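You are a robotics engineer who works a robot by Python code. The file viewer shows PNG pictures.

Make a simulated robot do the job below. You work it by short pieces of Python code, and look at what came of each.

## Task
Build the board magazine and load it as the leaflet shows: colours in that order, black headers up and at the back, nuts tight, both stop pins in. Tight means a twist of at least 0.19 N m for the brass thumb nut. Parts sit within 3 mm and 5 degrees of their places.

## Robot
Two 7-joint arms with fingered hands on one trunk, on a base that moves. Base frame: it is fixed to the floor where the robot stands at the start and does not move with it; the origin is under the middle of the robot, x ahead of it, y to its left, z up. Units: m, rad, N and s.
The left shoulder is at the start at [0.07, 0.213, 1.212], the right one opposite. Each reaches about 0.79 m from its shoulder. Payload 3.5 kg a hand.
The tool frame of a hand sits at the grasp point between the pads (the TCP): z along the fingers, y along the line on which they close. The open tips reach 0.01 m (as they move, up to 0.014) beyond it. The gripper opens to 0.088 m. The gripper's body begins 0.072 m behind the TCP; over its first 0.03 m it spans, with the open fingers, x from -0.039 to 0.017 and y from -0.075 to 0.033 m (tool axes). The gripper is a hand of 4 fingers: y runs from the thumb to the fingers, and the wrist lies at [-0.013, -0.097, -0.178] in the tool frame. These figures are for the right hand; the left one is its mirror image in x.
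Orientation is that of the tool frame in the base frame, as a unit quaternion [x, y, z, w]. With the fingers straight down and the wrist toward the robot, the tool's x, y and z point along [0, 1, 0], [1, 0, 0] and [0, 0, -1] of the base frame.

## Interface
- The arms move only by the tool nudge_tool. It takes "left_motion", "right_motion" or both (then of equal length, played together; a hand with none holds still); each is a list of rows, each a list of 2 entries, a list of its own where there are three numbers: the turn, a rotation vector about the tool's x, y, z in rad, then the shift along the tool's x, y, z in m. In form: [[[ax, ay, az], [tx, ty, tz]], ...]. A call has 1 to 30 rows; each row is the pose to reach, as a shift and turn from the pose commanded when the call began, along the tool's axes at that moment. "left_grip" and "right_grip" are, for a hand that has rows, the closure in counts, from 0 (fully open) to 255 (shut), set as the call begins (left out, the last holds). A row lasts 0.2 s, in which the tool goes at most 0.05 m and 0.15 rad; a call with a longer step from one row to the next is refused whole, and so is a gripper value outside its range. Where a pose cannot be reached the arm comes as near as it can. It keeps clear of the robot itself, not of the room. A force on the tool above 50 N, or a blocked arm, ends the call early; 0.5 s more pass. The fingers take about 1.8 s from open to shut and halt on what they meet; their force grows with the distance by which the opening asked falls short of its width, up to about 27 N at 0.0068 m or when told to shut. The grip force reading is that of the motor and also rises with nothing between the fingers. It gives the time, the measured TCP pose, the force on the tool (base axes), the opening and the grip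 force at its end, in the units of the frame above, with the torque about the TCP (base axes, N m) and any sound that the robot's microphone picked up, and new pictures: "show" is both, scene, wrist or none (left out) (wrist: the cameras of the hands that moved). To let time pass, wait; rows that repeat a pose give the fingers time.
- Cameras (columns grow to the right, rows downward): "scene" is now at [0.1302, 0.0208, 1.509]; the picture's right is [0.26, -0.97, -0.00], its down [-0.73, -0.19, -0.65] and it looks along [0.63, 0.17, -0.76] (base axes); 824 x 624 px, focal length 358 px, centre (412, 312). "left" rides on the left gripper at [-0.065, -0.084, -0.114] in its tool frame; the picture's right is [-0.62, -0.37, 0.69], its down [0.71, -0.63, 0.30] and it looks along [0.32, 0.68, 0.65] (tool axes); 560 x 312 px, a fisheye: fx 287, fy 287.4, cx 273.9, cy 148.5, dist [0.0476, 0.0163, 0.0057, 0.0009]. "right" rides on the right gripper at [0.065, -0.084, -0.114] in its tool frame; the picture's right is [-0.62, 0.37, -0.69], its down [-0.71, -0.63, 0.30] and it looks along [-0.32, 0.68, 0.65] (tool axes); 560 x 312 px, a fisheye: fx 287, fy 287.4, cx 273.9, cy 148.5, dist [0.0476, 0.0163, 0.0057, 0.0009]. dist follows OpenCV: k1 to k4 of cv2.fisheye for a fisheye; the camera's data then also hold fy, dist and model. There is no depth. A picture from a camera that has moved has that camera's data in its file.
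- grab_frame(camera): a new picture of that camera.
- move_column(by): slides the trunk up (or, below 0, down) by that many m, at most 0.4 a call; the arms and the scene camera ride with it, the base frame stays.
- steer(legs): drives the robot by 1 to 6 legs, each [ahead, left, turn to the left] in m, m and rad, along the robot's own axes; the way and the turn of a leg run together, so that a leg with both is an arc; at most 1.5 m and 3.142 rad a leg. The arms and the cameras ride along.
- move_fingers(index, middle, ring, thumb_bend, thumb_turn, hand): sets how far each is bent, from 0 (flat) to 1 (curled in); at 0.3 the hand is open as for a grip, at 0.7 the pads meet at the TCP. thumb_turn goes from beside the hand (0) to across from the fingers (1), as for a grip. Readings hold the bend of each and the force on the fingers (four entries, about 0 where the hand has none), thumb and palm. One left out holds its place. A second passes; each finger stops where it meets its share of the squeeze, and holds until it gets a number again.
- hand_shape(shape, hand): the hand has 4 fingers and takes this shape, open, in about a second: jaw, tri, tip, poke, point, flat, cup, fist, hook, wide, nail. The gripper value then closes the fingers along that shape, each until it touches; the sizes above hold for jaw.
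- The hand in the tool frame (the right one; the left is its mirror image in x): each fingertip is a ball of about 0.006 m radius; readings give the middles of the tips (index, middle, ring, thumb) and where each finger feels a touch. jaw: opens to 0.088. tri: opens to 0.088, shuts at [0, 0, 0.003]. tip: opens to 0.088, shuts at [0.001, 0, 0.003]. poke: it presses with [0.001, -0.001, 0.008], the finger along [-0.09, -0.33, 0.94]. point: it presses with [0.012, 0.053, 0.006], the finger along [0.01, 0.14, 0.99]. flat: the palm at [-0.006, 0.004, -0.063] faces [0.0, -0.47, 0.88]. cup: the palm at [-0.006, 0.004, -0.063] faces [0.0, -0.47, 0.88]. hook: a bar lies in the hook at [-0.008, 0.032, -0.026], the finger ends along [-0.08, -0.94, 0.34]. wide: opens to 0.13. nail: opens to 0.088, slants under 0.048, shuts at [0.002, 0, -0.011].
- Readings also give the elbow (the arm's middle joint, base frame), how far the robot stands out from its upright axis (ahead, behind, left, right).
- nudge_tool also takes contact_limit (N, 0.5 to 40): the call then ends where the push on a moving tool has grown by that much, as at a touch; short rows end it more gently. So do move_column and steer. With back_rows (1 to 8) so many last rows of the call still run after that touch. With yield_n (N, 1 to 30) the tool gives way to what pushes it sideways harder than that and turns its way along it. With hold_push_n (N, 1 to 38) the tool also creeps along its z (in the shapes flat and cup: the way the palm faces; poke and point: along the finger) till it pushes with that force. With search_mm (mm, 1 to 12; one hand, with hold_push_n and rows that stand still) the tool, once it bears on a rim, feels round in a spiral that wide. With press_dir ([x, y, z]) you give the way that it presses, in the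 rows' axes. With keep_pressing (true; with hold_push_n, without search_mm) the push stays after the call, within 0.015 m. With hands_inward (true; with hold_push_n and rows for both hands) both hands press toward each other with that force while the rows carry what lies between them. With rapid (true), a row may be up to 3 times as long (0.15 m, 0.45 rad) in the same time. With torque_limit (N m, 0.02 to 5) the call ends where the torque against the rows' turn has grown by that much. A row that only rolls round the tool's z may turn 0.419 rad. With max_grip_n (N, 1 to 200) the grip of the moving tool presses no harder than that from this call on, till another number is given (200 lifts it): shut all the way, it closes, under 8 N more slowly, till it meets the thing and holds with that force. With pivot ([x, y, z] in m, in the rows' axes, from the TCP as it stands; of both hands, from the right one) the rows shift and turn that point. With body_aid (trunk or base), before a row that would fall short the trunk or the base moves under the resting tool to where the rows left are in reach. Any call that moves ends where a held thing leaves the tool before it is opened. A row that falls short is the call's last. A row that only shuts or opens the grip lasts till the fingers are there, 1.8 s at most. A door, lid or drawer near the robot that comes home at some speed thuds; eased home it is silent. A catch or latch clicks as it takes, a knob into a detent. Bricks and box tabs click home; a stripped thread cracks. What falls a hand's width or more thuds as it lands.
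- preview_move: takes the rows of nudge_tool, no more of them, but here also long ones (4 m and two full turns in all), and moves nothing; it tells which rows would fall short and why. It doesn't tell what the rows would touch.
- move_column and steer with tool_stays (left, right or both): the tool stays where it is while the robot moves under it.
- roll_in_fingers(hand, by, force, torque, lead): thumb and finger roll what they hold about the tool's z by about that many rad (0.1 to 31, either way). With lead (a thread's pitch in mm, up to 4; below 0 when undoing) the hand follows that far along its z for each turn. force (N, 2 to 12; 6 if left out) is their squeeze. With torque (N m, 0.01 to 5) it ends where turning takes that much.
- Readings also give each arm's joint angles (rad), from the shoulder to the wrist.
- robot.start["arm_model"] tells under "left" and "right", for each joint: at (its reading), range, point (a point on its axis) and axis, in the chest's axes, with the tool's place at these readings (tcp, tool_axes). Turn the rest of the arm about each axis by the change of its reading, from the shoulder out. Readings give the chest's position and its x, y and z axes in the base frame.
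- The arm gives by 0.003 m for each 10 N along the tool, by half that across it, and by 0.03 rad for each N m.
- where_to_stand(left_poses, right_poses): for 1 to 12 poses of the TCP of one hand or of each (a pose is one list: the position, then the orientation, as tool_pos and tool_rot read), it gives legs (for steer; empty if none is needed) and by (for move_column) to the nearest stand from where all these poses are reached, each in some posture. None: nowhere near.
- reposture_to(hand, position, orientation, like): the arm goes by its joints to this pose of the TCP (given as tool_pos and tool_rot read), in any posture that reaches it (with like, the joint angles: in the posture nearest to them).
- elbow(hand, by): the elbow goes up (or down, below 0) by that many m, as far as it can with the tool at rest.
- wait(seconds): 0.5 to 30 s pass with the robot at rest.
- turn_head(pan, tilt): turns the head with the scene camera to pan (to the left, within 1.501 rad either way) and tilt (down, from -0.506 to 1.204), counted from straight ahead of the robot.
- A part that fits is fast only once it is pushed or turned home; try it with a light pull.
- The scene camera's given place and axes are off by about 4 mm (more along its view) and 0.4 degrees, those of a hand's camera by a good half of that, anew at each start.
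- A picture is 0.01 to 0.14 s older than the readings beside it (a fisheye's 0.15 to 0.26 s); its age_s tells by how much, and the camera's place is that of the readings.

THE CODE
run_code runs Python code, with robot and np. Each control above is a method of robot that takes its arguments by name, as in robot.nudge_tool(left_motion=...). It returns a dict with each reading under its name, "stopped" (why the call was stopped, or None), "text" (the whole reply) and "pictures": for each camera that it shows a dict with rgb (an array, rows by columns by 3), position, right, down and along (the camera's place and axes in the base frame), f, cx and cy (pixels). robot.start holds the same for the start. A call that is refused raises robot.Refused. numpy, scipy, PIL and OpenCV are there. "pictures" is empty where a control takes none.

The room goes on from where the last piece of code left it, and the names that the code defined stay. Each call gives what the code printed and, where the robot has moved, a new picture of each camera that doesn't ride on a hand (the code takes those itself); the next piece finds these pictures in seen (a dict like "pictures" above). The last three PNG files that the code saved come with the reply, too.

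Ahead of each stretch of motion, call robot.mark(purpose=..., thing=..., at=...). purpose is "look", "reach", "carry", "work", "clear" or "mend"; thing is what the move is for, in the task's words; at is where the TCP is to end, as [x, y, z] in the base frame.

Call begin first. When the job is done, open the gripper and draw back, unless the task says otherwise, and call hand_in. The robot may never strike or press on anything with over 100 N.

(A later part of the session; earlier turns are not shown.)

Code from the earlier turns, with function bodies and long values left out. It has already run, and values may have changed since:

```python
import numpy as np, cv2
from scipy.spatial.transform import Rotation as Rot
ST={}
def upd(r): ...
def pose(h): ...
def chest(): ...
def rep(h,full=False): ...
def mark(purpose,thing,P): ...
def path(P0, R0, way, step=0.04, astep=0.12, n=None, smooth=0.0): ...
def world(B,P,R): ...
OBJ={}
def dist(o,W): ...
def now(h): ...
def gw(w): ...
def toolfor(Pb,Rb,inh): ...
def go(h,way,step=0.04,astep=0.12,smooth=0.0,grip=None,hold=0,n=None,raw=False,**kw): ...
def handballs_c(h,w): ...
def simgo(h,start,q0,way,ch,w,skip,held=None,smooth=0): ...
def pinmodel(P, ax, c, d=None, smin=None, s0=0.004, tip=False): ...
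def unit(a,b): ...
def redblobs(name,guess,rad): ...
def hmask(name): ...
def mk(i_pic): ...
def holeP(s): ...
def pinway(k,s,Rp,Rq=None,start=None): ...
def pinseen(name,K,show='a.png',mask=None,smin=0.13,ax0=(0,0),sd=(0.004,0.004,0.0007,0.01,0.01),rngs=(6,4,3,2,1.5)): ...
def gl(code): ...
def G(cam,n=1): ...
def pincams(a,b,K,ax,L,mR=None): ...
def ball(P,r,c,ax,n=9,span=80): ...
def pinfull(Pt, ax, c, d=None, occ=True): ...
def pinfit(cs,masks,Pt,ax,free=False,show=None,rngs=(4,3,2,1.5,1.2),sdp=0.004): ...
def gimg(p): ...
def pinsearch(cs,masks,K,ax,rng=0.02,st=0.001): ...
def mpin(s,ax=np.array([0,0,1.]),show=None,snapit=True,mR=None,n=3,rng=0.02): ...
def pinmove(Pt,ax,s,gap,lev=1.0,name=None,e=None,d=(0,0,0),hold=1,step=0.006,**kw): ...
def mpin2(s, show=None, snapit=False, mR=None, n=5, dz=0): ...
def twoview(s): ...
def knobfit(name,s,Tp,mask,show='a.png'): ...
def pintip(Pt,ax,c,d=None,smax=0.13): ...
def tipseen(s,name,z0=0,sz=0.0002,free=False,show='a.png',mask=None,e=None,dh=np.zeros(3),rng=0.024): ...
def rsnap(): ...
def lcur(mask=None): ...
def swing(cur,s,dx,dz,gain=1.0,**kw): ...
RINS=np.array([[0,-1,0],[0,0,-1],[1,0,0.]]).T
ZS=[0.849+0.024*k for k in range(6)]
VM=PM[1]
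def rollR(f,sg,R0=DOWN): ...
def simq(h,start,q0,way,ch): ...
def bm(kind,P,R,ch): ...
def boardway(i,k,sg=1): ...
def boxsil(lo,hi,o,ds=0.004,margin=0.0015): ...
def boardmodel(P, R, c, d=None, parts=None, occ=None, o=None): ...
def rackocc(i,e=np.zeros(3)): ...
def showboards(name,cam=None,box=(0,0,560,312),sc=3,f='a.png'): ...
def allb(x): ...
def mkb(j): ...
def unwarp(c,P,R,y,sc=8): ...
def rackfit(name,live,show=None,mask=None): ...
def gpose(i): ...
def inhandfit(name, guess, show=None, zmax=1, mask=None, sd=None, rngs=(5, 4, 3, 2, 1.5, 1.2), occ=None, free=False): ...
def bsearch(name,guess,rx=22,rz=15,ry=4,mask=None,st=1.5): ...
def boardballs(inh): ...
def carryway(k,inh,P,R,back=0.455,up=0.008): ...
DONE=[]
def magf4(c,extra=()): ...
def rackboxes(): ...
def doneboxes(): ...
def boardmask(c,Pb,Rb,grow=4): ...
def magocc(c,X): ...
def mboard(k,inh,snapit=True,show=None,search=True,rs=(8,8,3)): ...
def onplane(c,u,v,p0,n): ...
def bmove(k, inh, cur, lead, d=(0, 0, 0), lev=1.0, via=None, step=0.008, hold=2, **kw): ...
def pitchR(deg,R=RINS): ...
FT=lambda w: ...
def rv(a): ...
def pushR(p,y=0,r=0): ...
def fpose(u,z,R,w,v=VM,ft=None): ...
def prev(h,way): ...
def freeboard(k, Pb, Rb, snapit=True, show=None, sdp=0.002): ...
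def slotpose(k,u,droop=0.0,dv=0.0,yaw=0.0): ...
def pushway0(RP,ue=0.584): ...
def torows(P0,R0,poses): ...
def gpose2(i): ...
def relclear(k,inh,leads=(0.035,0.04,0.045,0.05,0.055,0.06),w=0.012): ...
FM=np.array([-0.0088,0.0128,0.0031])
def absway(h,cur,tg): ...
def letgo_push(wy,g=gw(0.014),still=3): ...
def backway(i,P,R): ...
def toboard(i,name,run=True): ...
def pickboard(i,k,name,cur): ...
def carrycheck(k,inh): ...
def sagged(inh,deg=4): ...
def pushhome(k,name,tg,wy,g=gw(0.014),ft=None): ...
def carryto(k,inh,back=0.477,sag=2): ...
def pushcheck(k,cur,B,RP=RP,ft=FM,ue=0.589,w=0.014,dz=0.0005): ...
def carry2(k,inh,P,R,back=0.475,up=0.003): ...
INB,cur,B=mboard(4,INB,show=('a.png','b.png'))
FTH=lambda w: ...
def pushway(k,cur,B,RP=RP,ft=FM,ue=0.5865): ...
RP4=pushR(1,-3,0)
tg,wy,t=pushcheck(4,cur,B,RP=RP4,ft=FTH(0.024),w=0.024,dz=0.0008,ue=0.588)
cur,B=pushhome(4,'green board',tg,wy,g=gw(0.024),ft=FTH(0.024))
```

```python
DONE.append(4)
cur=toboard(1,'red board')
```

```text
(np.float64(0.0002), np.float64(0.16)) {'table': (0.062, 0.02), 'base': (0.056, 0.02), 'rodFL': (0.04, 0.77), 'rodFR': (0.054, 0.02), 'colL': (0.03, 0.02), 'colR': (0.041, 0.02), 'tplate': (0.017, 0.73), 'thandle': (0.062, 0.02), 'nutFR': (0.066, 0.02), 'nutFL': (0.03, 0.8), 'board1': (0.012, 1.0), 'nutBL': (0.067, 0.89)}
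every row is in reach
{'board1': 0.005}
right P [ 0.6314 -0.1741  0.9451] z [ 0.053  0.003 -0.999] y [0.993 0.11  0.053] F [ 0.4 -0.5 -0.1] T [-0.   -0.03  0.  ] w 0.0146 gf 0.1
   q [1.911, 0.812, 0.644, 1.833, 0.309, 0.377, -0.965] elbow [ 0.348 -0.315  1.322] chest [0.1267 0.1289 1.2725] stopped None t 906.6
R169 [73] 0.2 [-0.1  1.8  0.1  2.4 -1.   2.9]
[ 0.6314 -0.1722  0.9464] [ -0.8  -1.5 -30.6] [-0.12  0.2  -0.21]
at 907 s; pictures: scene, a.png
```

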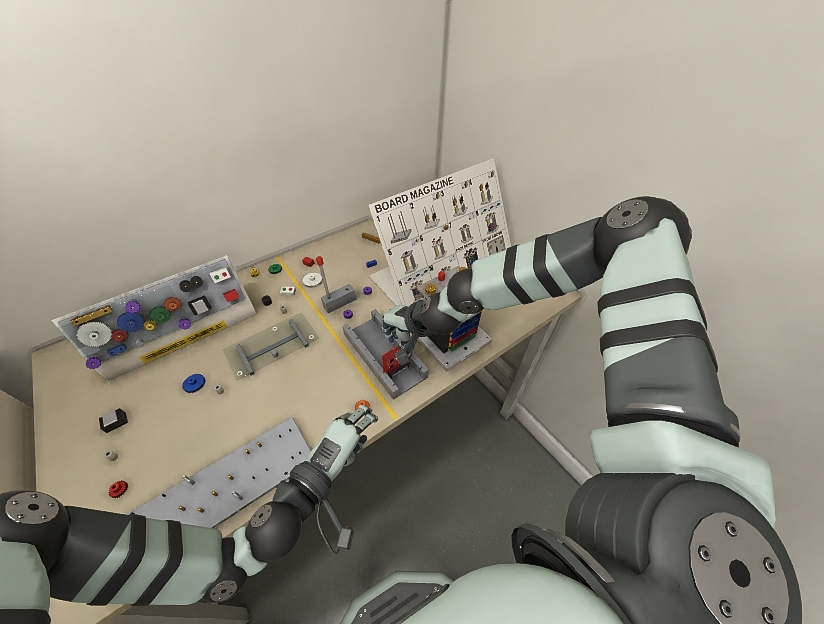

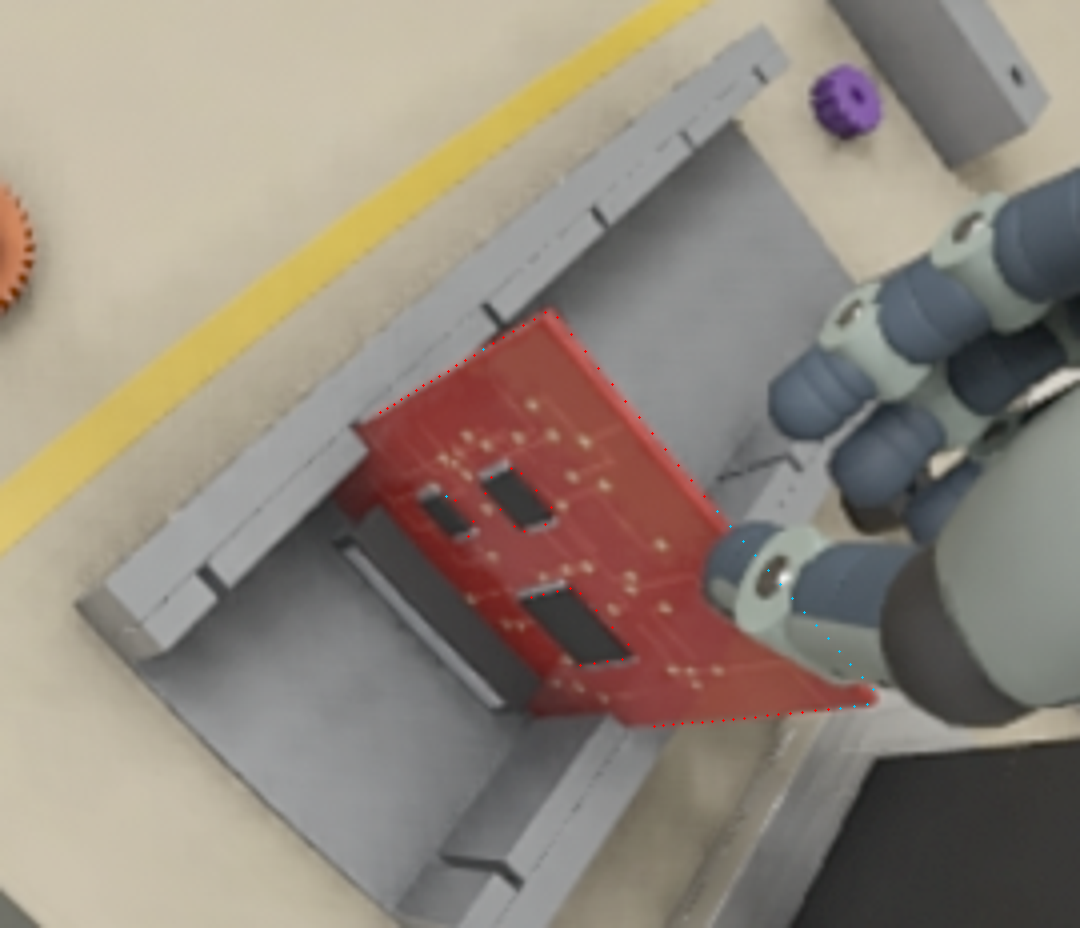

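```python
INN=(np.array([-0.001,-0.0008,-0.0135]),rv([2.5,0,6]))
INB=pickboard(1,5,'red board',cur)
if INB is not None:
    P,R=pose('right'); ih=sagged(INB,3); way=carry2(5,ih,P,R,0.455,-0.001); print([x[0].round(3) for x in way])
    s=simgo('right',(P,R),ST['right_joint angles'],way,chest(),0.0,[],held=np.vstack([boardballs(INB),boardballs(sagged(INB,9))]),smooth=0.7); print(s[:3],{o:v[:2] for o,v in s[3].items()})
    print(prev('right',way+[toolfor(np.array([0.545,VM,ZS[5]]),RINS,ih)]))
```

```text
right P [ 0.6301 -0.1754  0.9145] z [ 0.048 -0.    -0.999] y [0.993 0.105 0.048] F [-0.9 -0.1  0.9] T [-0.02 -0.02  0.  ] w 0.0146 gf 0.0
   q [1.827, 0.782, 0.628, 1.782, 0.237, 0.4, -0.984] elbow [ 0.364 -0.311  1.304] chest [0.1281 0.1277 1.2717] stopped None t 908.5
right P [ 0.6326 -0.1744  0.9151] z [ 0.048 -0.    -0.999] y [0.993 0.105 0.048] F [3.3 1.9 0.3] T [-0.05  0.03  0.04] w 0.0 gf 20.2
   q [1.827, 0.782, 0.63, 1.782, 0.236, 0.4, -0.984] elbow [ 0.363 -0.314  1.307] chest [0.1293 0.1282 1.2722] stopped None t 909.8
[11.8, 2.3, 2.2, 0.1, 13.1, 0.0] [[0.0026, 0.0027, 0.0048], [-0.0093, 0.0039, 0.002], [-0.0241, 0.0019, 0.0011], [-0.0003, -0.0057, 0.0028]]
right P [ 0.6311 -0.1761  0.9663] z [ 0.046  0.    -0.999] y [0.992 0.12  0.045] F [ 0.1 -0.8 -0.5] T [ 0.01  0.03 -0.05] w 0.0 gf 19.9
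   q [1.991, 0.82, 0.628, 1.862, 0.358, 0.337, -0.941] elbow [ 0.346 -0.319  1.337] chest [0.127  0.1278 1.2716] stopped None t 912.3
coarse (np.float64(0.5), np.float64(0.0), np.float64(-1.5))
R170 [142] 0.24 in tool [ -0.3  -1.5 -11.6] [ 3.19 -0.33  9.46] sd [0.1 0.2 0.3 2.  1.6 3.2]
[array([ 0.597, -0.182,  1.   ]), array([ 0.484, -0.242,  0.996]), array([ 0.434, -0.323,  0.973]), array([ 0.467, -0.345,  0.966])]
(array([2.2978, 2.3688, 0.5697, 2.1426, 0.4492, 0.3793, 0.8216]), np.float64(0.0003), np.float64(0.17)) {'table': (0.068, 0.03), 'rack': (0.041, 0.03), 'tplate': (0.016, 1.0), 'nutFL': (0.038, 0.21), 'colL': (0.045, 1.0), 'rodFL': (0.048, 0.21), 'colR': (0.045, 1.0), 'nutFR': (0.046, 1.0), 'rodFR': (0.052, 1.0), 'thandle': (0.06, 1.0)}
every row is in reach
at 912 s; pictures: scene, a.png
```

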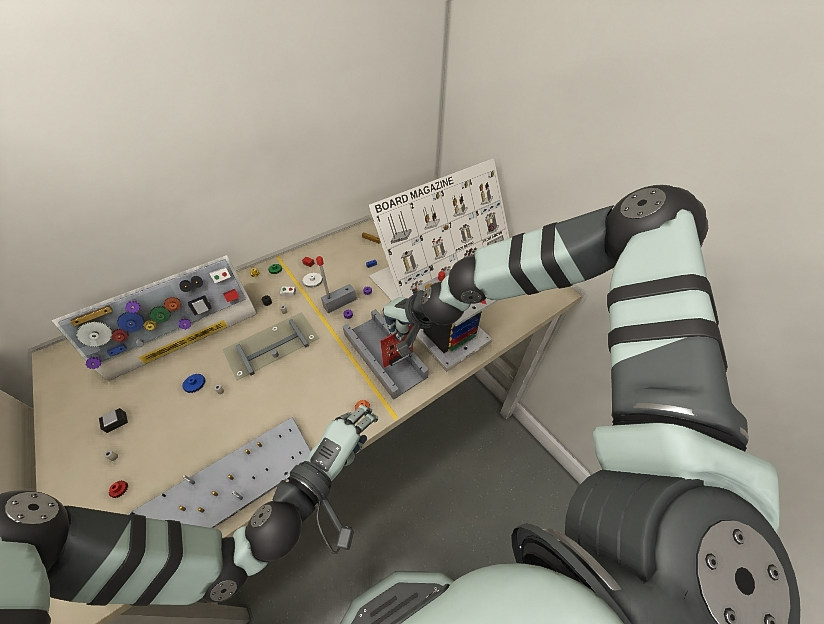

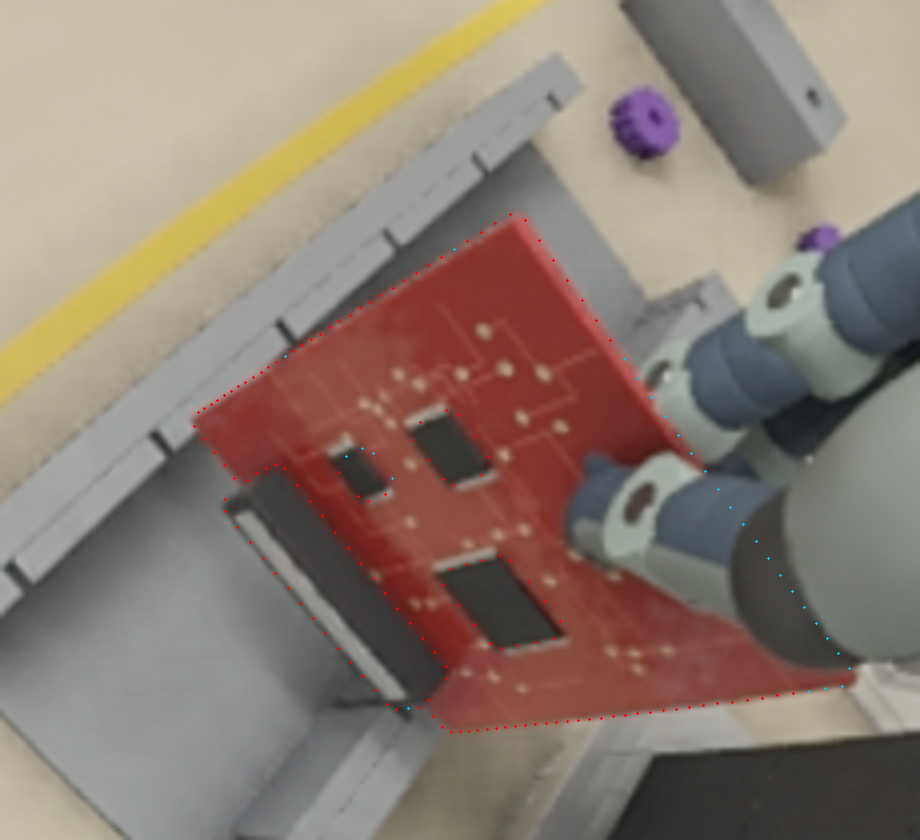

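```python
P,R=pose('right'); ih=sagged(INB,2); way=carry2(5,ih,P,R,0.456,-0.001)
r=go('right',way,step=0.028,astep=0.115,smooth=0.7,hold=2,raw=True); rep('right')
INB,cur,B=mboard(5,ih,show=('a.png','b.png'),rs=(11,8,3))
```

```text
right P [ 0.4676 -0.3456  0.9655] z [ 1.    -0.004 -0.018] y [-0.018 -0.164 -0.986] F [ 0.8  0.4 -1.3] T [0.01 0.03 0.01] w 0.0 gf 19.7
   q [2.215, 2.274, 0.562, 2.147, 0.367, 0.368, 0.88] elbow [ 0.007 -0.305  1.144] chest [0.1254 0.1269 1.2706] stopped None t 918.7
coarse (np.float64(1.0), np.float64(-1.0), np.float64(2.5))
R171 [140] 0.17 in tool [ -1.   -1.3 -11.5] [ 2.88 -0.98 11.07] sd [0.1 0.2 0.3 1.5 1.2 3. ]
L171 n [312] med 0.268 [-0.7 -4.3  6.4 15.4  8.   5.3]
R171 n [283] med 0.227 [ 2.4 -2.8  1.4  1.9  3.3 -0.5]
n [321, 291, 122, 141] med 0.23 shift [ 0.5  0.  -0.2] | lead L [-44.8  39.1   2.4] R [-43.7 -40.8  -0.1] mid [-44.3   -0.87   1.14] roll,pitch dn,yaw [ 1.79 -1.27  0.77] in tool [ 2.6 -1.1 11. ]
at 919 s; pictures: scene, a.png, b.png
```

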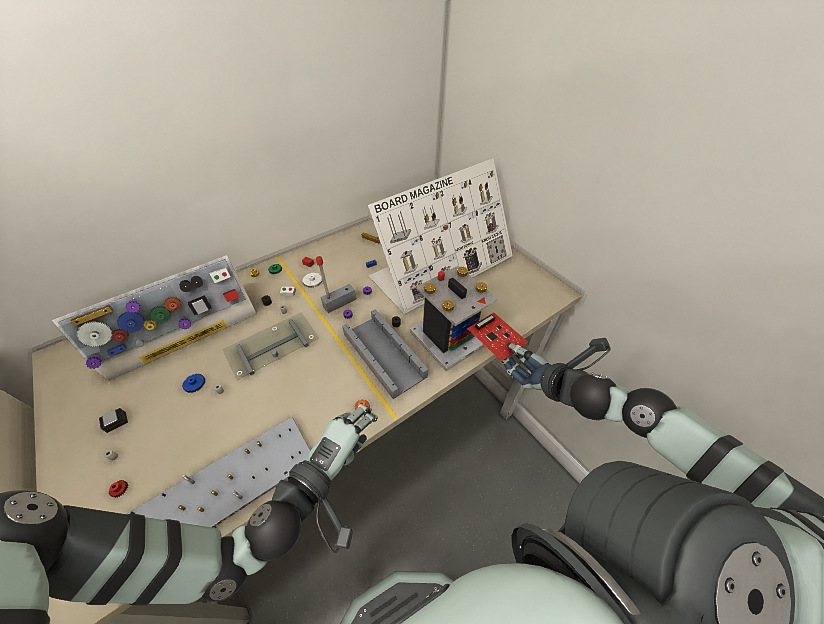

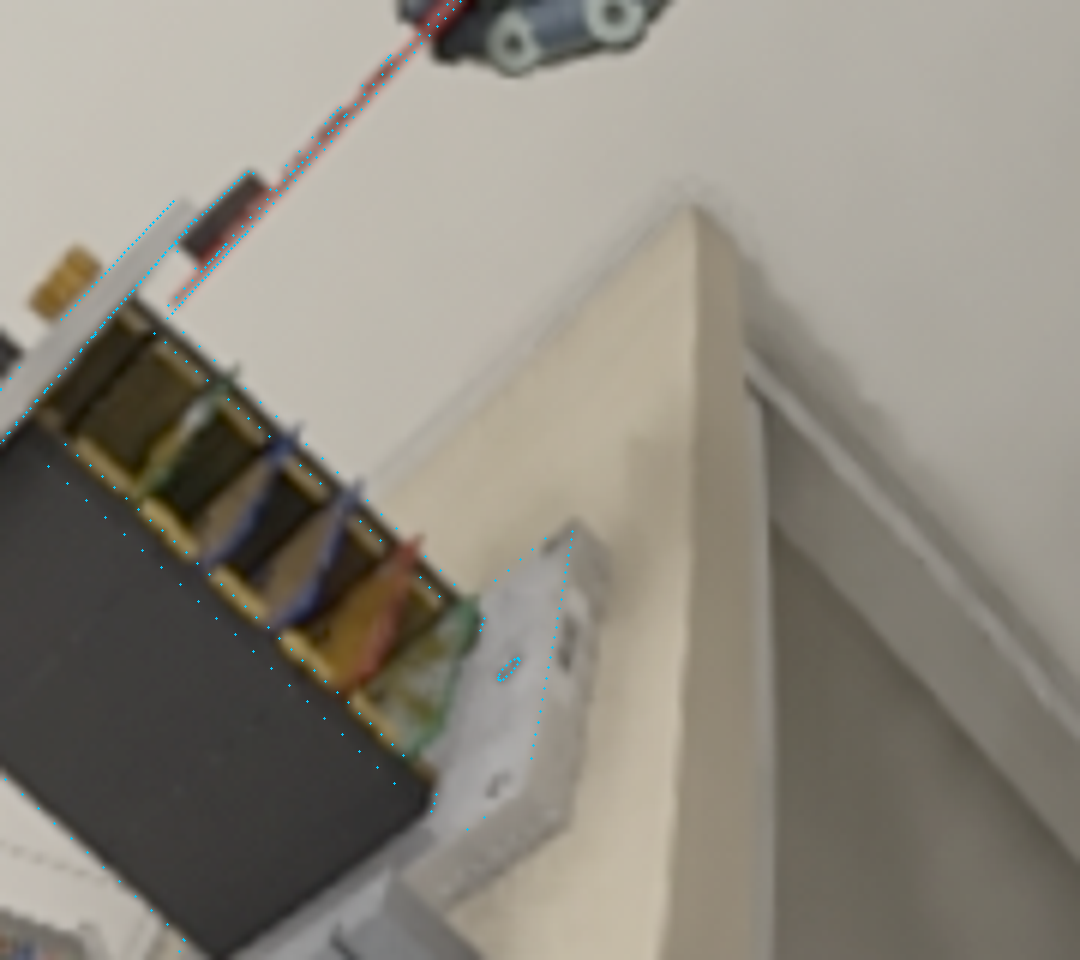

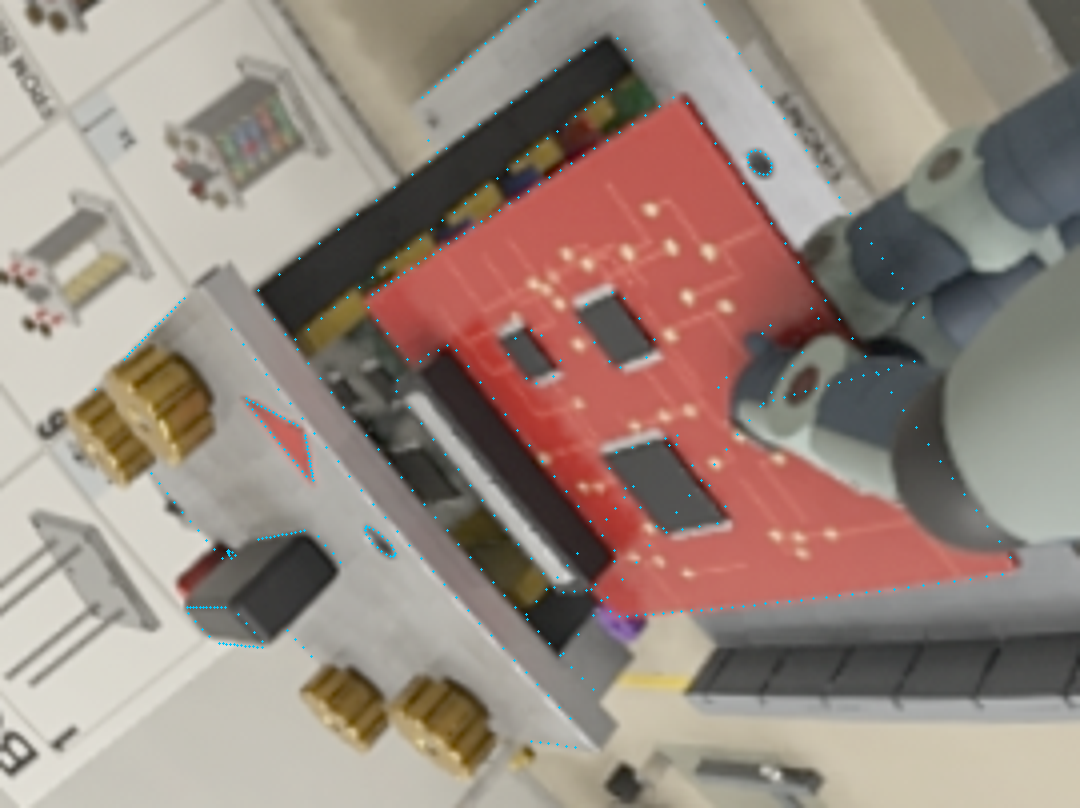

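```python
r=bmove(5,INB,cur,-0.007,d=(0,0,-0.002),via=-0.033,step=0.005,contact_limit=3)
INB,cur,B=mboard(5,INB,show=('a.png','b.png'))
relclear(5,INB,leads=(0.035,0.04,0.045,0.05),w=0.014)
```

```text
hand shift [37.2  2.  -1.1]
right P [ 0.5062 -0.3428  0.9655] z [ 0.999 -0.019 -0.044] y [-0.047 -0.195 -0.98 ] F [-0.7 -0.4 -0.3] T [0.02 0.02 0.01] w 0.0 gf 19.9
   q [2.398, 2.175, 0.412, 2.107, 0.38, 0.494, 0.935] elbow [ 0.05  -0.325  1.136] chest [0.1257 0.1269 1.2708] stopped None t 920.9
coarse (np.float64(-3.5), np.float64(-1.0), np.float64(1.0))
R172 [126] 0.16 in tool [ -1.   -1.3 -10.7] [ 2.45 -0.98 10.45] sd [0.1 0.2 0.3 1.7 1.5 3.2]
L172 n [284] med 0.254 [-0.2 -3.   2.3  6.4  7.8  4.3]
R172 n [234] med 0.206 [ 2.1 -3.4  0.3  2.9  5.   1.9]
n [291, 234, 105, 125] med 0.22 shift [ 0.1 -0.  -0.1] | lead L [-4.9 40.  -2.6] R [ -4.9 -40.   -2.1] mid [-4.89  0.03 -2.31] roll,pitch dn,yaw [-0.34  0.43  0.05] in tool [ 2.5 -1.  10.6]
0.035 [ 0.5459 -0.3462  0.9675] {'table': 0.0994, 'base': 0.097, 'tplate': 0.0145, 'colL': 0.0478, 'colR': 0.052} every row is in reach
0.04 [ 0.5509 -0.3462  0.9675] {'table': 0.0987, 'base': 0.0946, 'tplate': 0.0095, 'colL': 0.043, 'colR': 0.0476} every row is in reach
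0.045 [ 0.5559 -0.3462  0.9675] {'table': 0.0982, 'base': 0.0923, 'tplate': 0.0045, 'colL': 0.0383, 'colR': 0.0433} every row is in reach
0.05 [ 0.5609 -0.3462  0.9675] {'table': 0.0979, 'base': 0.0903, 'tplate': -0.0005, 'colL': 0.0337, 'colR': 0.0392} every row is in reach
at 921 s; pictures: scene, a.png, b.png
```

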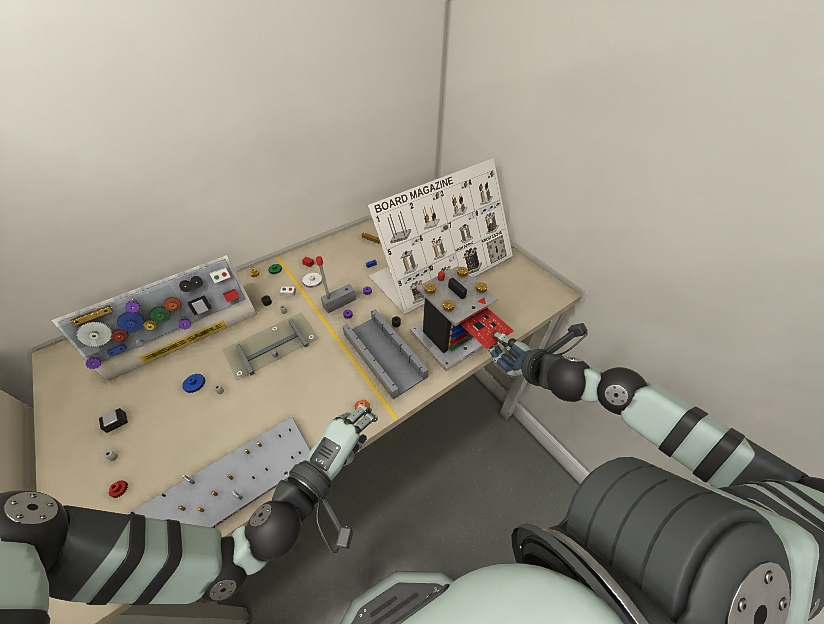

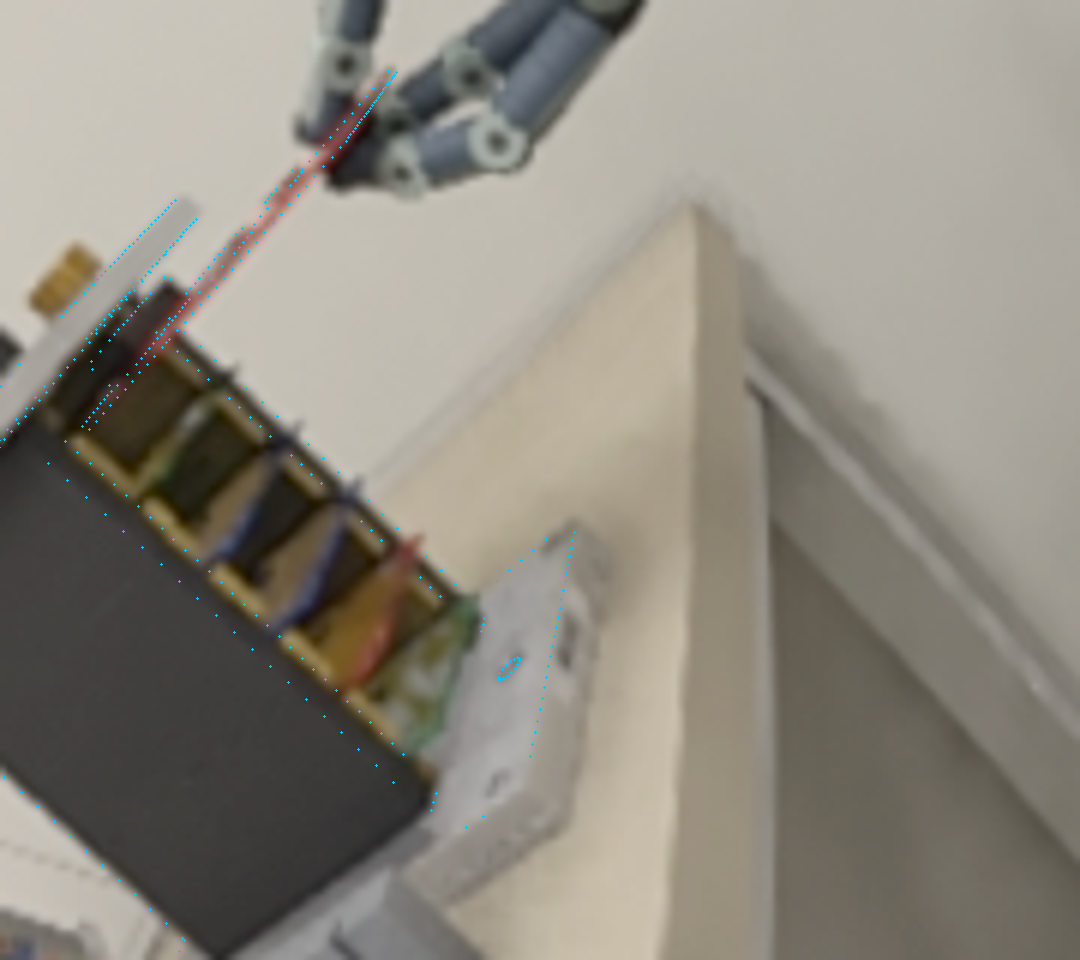

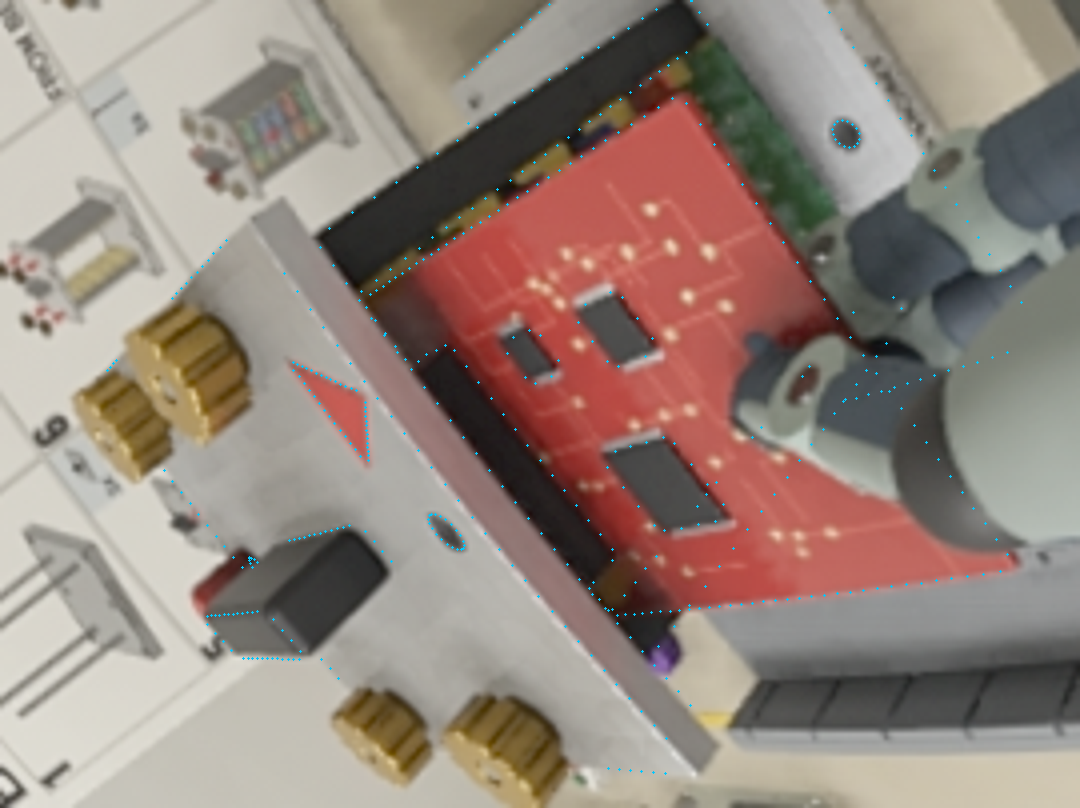

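```python
r=bmove(5,INB,cur,0.039,d=(0,0,-0.0003),via=-0.002,step=0.0045,contact_limit=3)
INB,cur,B=mboard(5,INB,show=('a.png','b.png')); print(cur[0])
for k_ in range(5): OBJ['in%d'%k_]=('box',np.array([0.639,VM,ZS[k_]]),np.array([0.05,0.04,0.0009]),np.eye(3))
for w in (0.024,0.048,0.072):
    for p in (0,-3,-6,-9):
        T=fpose(0.585,0.9682,pushR(p,-3,0),0,VM,FTH(w)); W=world(handballs_c('right',w),*T)
        print(w,p,{o:round(float(dist(OBJ[o],W).min()),4) for o in('tplate','colL','base','in1','in2','in3','in4')})
```

```text
hand shift [43.9  0.   1.3]
right P [ 0.5504 -0.3434  0.9647] z [ 0.999 -0.022 -0.032] y [-0.036 -0.192 -0.981] F [-0.1  1.5 -0.2] T [ 0.03  0.02 -0.04] w 0.0 gf 20.0
   q [2.658, 2.122, 0.209, 2.002, 0.398, 0.525, 0.967] elbow [ 0.092 -0.336  1.126] chest [0.126  0.1269 1.2706] stopped None t 923.5
coarse (np.float64(1.0), np.float64(-1.0), np.float64(1.0))
R173 [54] 0.13 in tool [ -1.3  -0.4 -10. ] [ 4.08 -1.18 11.49] sd [0.1 0.4 0.6 5.3 4.  9.1]
L173 n [285] med 0.247 [-0.8 -1.9  0.1  1.9  4.2  3.7]
R173 n [152] med 0.261 [ 1.4 -2.5  1.4  2.   2.   1.8]
n [287, 155, 68, 52] med 0.24 shift [-0.7 -0.1  0.5] | lead L [38.1 40.6  0.7] R [ 38.5 -39.4   0.5] mid [38.29  0.6   0.62] roll,pitch dn,yaw [ 0.18 -1.84  0.3 ] in tool [ 4.1 -1.1 10.9]
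[ 0.5495 -0.3463  0.9654]
0.024 0 {'tplate': 0.0026, 'colL': 0.0113, 'base': 0.0667, 'in1': 0.0432, 'in2': 0.0229, 'in3': 0.0031, 'in4': 0.0063}
0.024 -3 {'tplate': 0.0036, 'colL': 0.01, 'base': 0.0645, 'in1': 0.0406, 'in2': 0.0209, 'in3': 0.0014, 'in4': 0.0061}
0.024 -6 {'tplate': 0.0046, 'colL': 0.0088, 'base': 0.0625, 'in1': 0.0378, 'in2': 0.0189, 'in3': -0.0, 'in4': 0.0059}
0.024 -9 {'tplate': 0.0054, 'colL': 0.0078, 'base': 0.0608, 'in1': 0.0347, 'in2': 0.0167, 'in3': -0.0008, 'in4': 0.0056}
0.048 0 {'tplate': 0.006, 'colL': 0.0113, 'base': 0.0506, 'in1': 0.0253, 'in2': 0.0032, 'in3': 0.0063, 'in4': 0.0154}
0.048 -3 {'tplate': 0.0067, 'colL': 0.0092, 'base': 0.0479, 'in1': 0.0234, 'in2': 0.0017, 'in3': 0.0061, 'in4': 0.0154}
0.048 -6 {'tplate': 0.0071, 'colL': 0.0076, 'base': 0.0456, 'in1': 0.0213, 'in2': 0.0004, 'in3': 0.0058, 'in4': 0.0154}
0.048 -9 {'tplate': 0.0071, 'colL': 0.0065, 'base': 0.0438, 'in1': 0.019, 'in2': -0.0014, 'in3': 0.0053, 'in4': 0.0154}
0.072 0 {'tplate': 0.0071, 'colL': 0.0113, 'base': 0.0343, 'in1': 0.0032, 'in2': 0.0063, 'in3': 0.0302, 'in4': 0.0154}
0.072 -3 {'tplate': 0.0071, 'colL': 0.0085, 'base': 0.0316, 'in1': 0.0023, 'in2': 0.006, 'in3': 0.03, 'in4': 0.0154}
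0.072 -6 {'tplate': 0.0071, 'colL': 0.0066, 'base': 0.0288, 'in1': 0.0015, 'in2': 0.0056, 'in3': 0.0296, 'in4': 0.0154}
0.072 -9 {'tplate': 0.0071, 'colL': 0.0061, 'base': 0.0268, 'in1': -0.0005, 'in2': 0.005, 'in3': 0.029, 'in4': 0.0151}
at 924 s; pictures: scene, a.png, b.png
```

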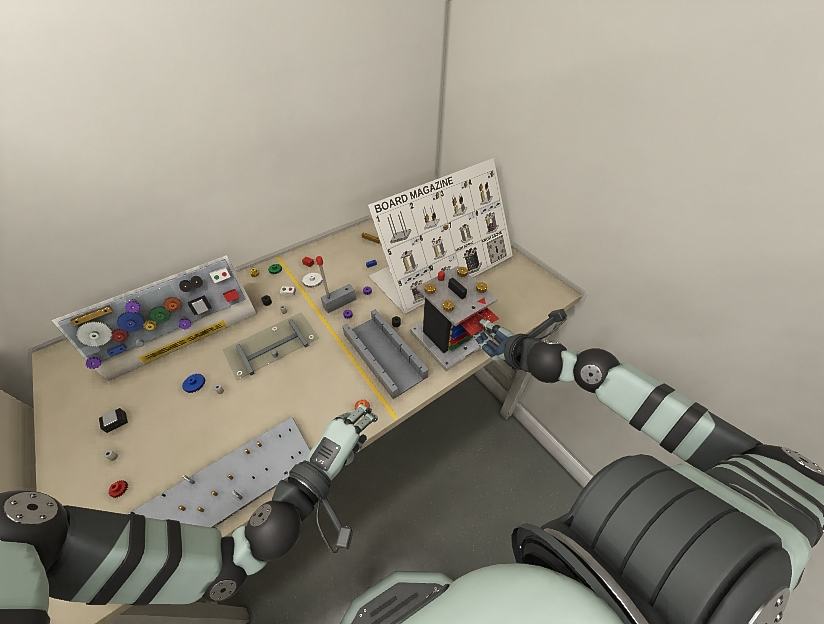

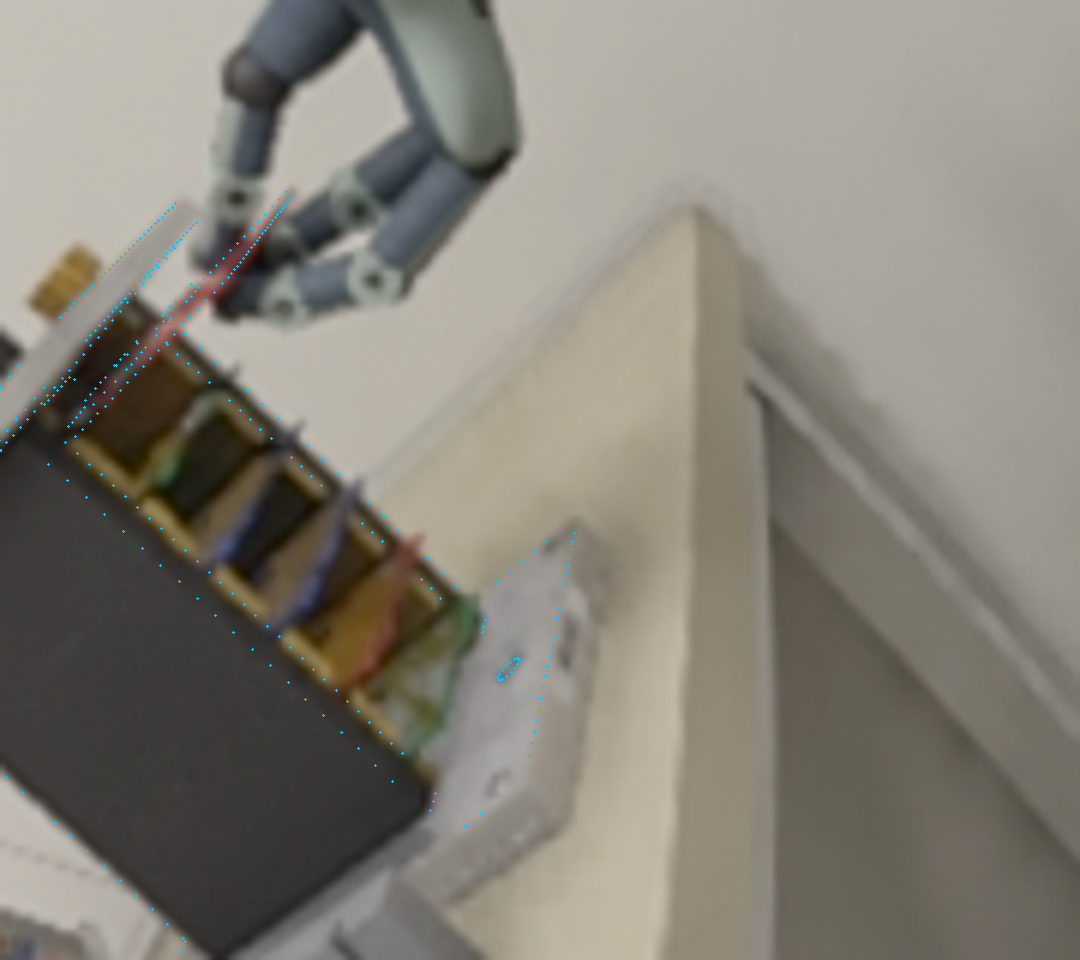

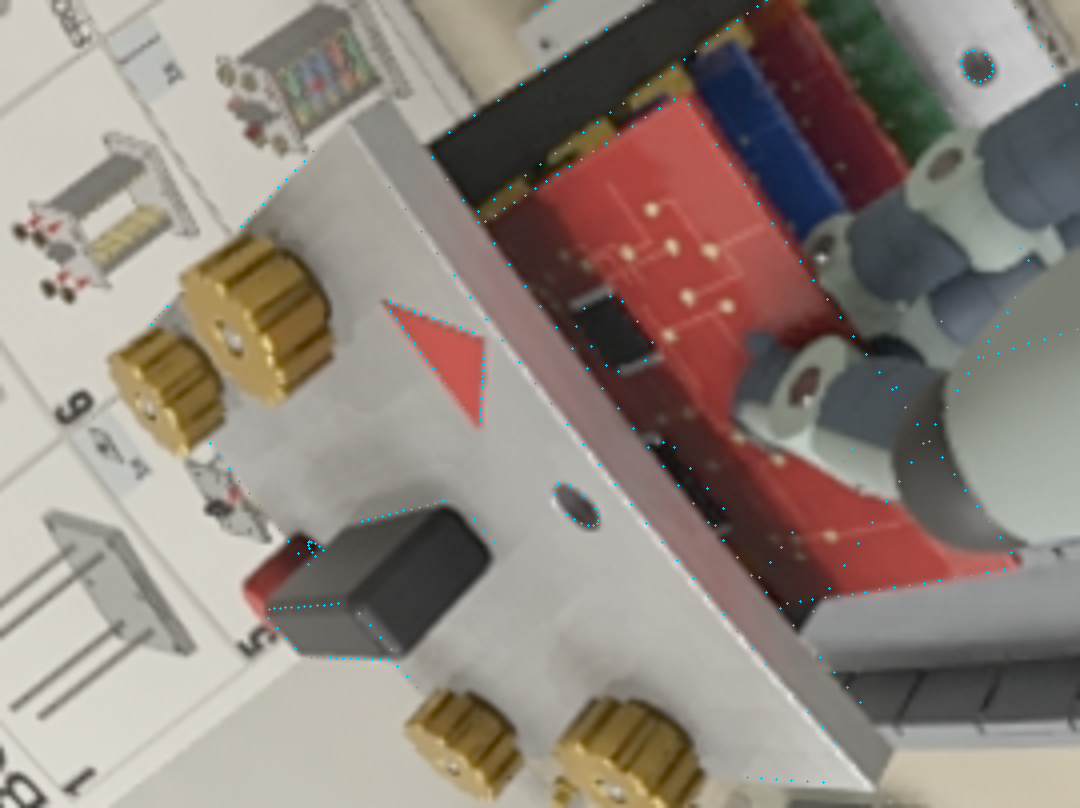

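```python
ft5=np.array([-0.0005,-0.0418,0.004]); RP5=pushR(0.5,-3,0); e=B[0][0]; ze=ZS[5]-0.0024
Rm=lambda f: Rot.from_rotvec(Rot.from_matrix(RP5@cur[1].T).as_rotvec()*f).as_matrix()@cur[1]
T2=fpose(e-0.016,ze+0.001,RP5,0,VM,ft5)
tg=[(np.array([cur[0][0]-0.018,cur[0][1],cur[0][2]-0.006]),Rm(0.35)),(np.array([T2[0][0]-0.002,T2[0][1],T2[0][2]+0.014]),Rm(0.8)),T2,fpose(e-0.005,ze,RP5,0,VM,ft5),fpose(0.56,ZS[5]-0.001,RP5,0,VM,ft5),fpose(0.59,ZS[5]-0.0008,RP5,0,VM,ft5)]
wy=absway('right',cur,tg); print(prev('right',wy),[x[0].round(4) for x in tg])
s=simgo('right',cur,ST['right_joint angles'],tg,chest(),0.07,[]); print(s[:3],{o:v[:2] for o,v in s[3].items()})
P,R=pose('right'); print(len(path(P,R,wy,0.0048,0.05,None,0)))
```

```text
every row is in reach [array([ 0.5315, -0.3463,  0.9594]), array([ 0.5165, -0.3451,  0.9398]), array([ 0.5185, -0.3451,  0.9258]), array([ 0.5295, -0.3451,  0.9248]), array([ 0.5556, -0.3451,  0.9262]), array([ 0.5856, -0.3451,  0.9264])]
(array([2.9171, 2.2214, 0.0229, 1.7705, 0.4304, 0.3904, 1.0116]), np.float64(0.0022), np.float64(0.05)) {'colL': (0.01, 1.0), 'colR': (0.026, 1.0), 'tplate': (0.007, 0.86), 'nutFL': (0.04, 1.0), 'in1': (0.005, 1.0), 'in2': (0.004, 1.0), 'in3': (0.028, 1.0), 'in4': (0.015, 1.0), 'table': (0.048, 0.86), 'base': (0.036, 1.0), 'rodFL': (0.024, 1.0), 'in0': (0.028, 1.0), 'rodFR': (0.039, 1.0), 'thandle': (0.027, 1.0), 'nutFR': (0.039, 1.0)}
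27
at 924 s; pictures: scene
```

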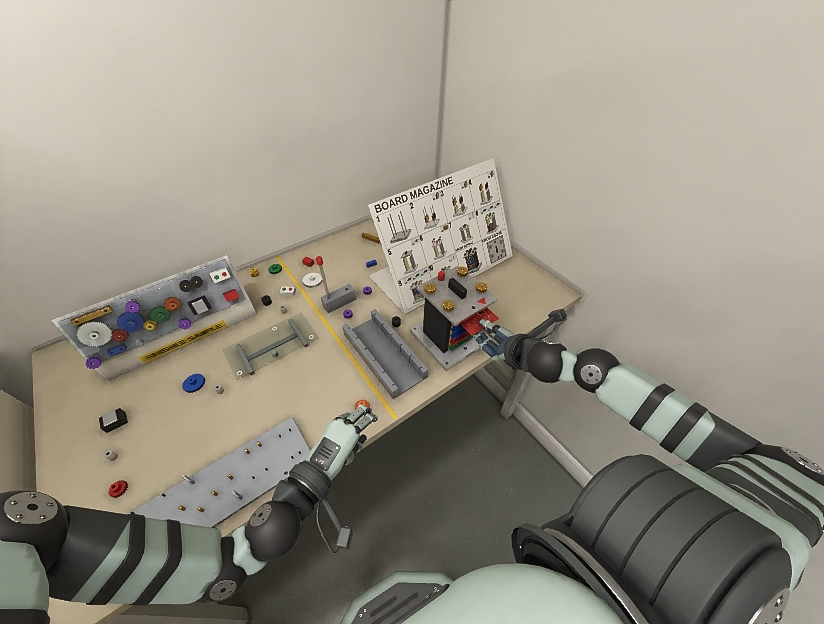

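```python
mark('work','red board',tg[-1][0])
P,R=pose('right'); ps=[(P,R)]*2+path(P,R,wy[:3],0.0075,0.06,None,0); ps+=[ps[-1]]*2
r=upd(robot.nudge_tool(right_motion=torows(P,R,ps),right_grip=gw(0.069))); rep('right'); print(ST['right_fingertips'])
cur,B=freeboard(5,*B)
cur,B=freeboard(5,*B,snapit=False,show=('a.png','b.png'))
print([(cur[0]+cur[1]@np.array(t)).round(4) for t in ST['right_fingertips']])
```

```text
right P [ 0.5184 -0.343   0.9266] z [ 0.999 -0.049 -0.007] y [-0.007 -0.007 -1.   ] F [-0.9 -0.3 -0.2] T [-0.01 -0.01 -0.04] w 0.07 gf 0.0
   q [2.531, 2.218, 0.26, 1.943, 0.346, 0.332, 0.993] elbow [ 0.061 -0.317  1.114] chest [0.1257 0.1269 1.2706] stopped None t 927.9
[[0.0051, 0.0406, 0.003], [-0.0102, 0.0407, 0.0031], [-0.0239, 0.0409, 0.0009], [0.0001, -0.041, 0.0028]]
L174 n [271] med 0.268 [-0.4 -2.8 -1.   0.6  3.1  4.6]
R174 n [206] med 0.293 [-0.1 -2.9 -0.9  2.6 -1.   0.5]
n [278, 209, 86, 96] med 0.25 trailing edge [ 0.5427 -0.3448  0.9652] dv,dz [ 0.  -3.8] roll,pitch dn,yaw [ 0.29 -2.87  0.09] hand [ 0.518  -0.3455  0.9259]
L174 n [278] med 0.262 [-0.4 -2.9 -1.   0.5  3.3  4.7]
R174 n [177] med 0.264 [ 0.1 -2.8  0.4  2.3  3.1  0.3]
n [286, 196, 87, 102] med 0.25 trailing edge [ 0.5393 -0.3446  0.9649] dv,dz [ 0.2 -4.1] roll,pitch dn,yaw [ 0.22 -3.55 -0.49] hand [ 0.518  -0.3455  0.9259]
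[array([ 0.5205, -0.3508,  0.8853]), array([ 0.5213, -0.3355,  0.8852]), array([ 0.5198, -0.3217,  0.885 ]), array([ 0.5211, -0.3457,  0.9669])]
at 928 s; pictures: scene, a.png, b.png
```

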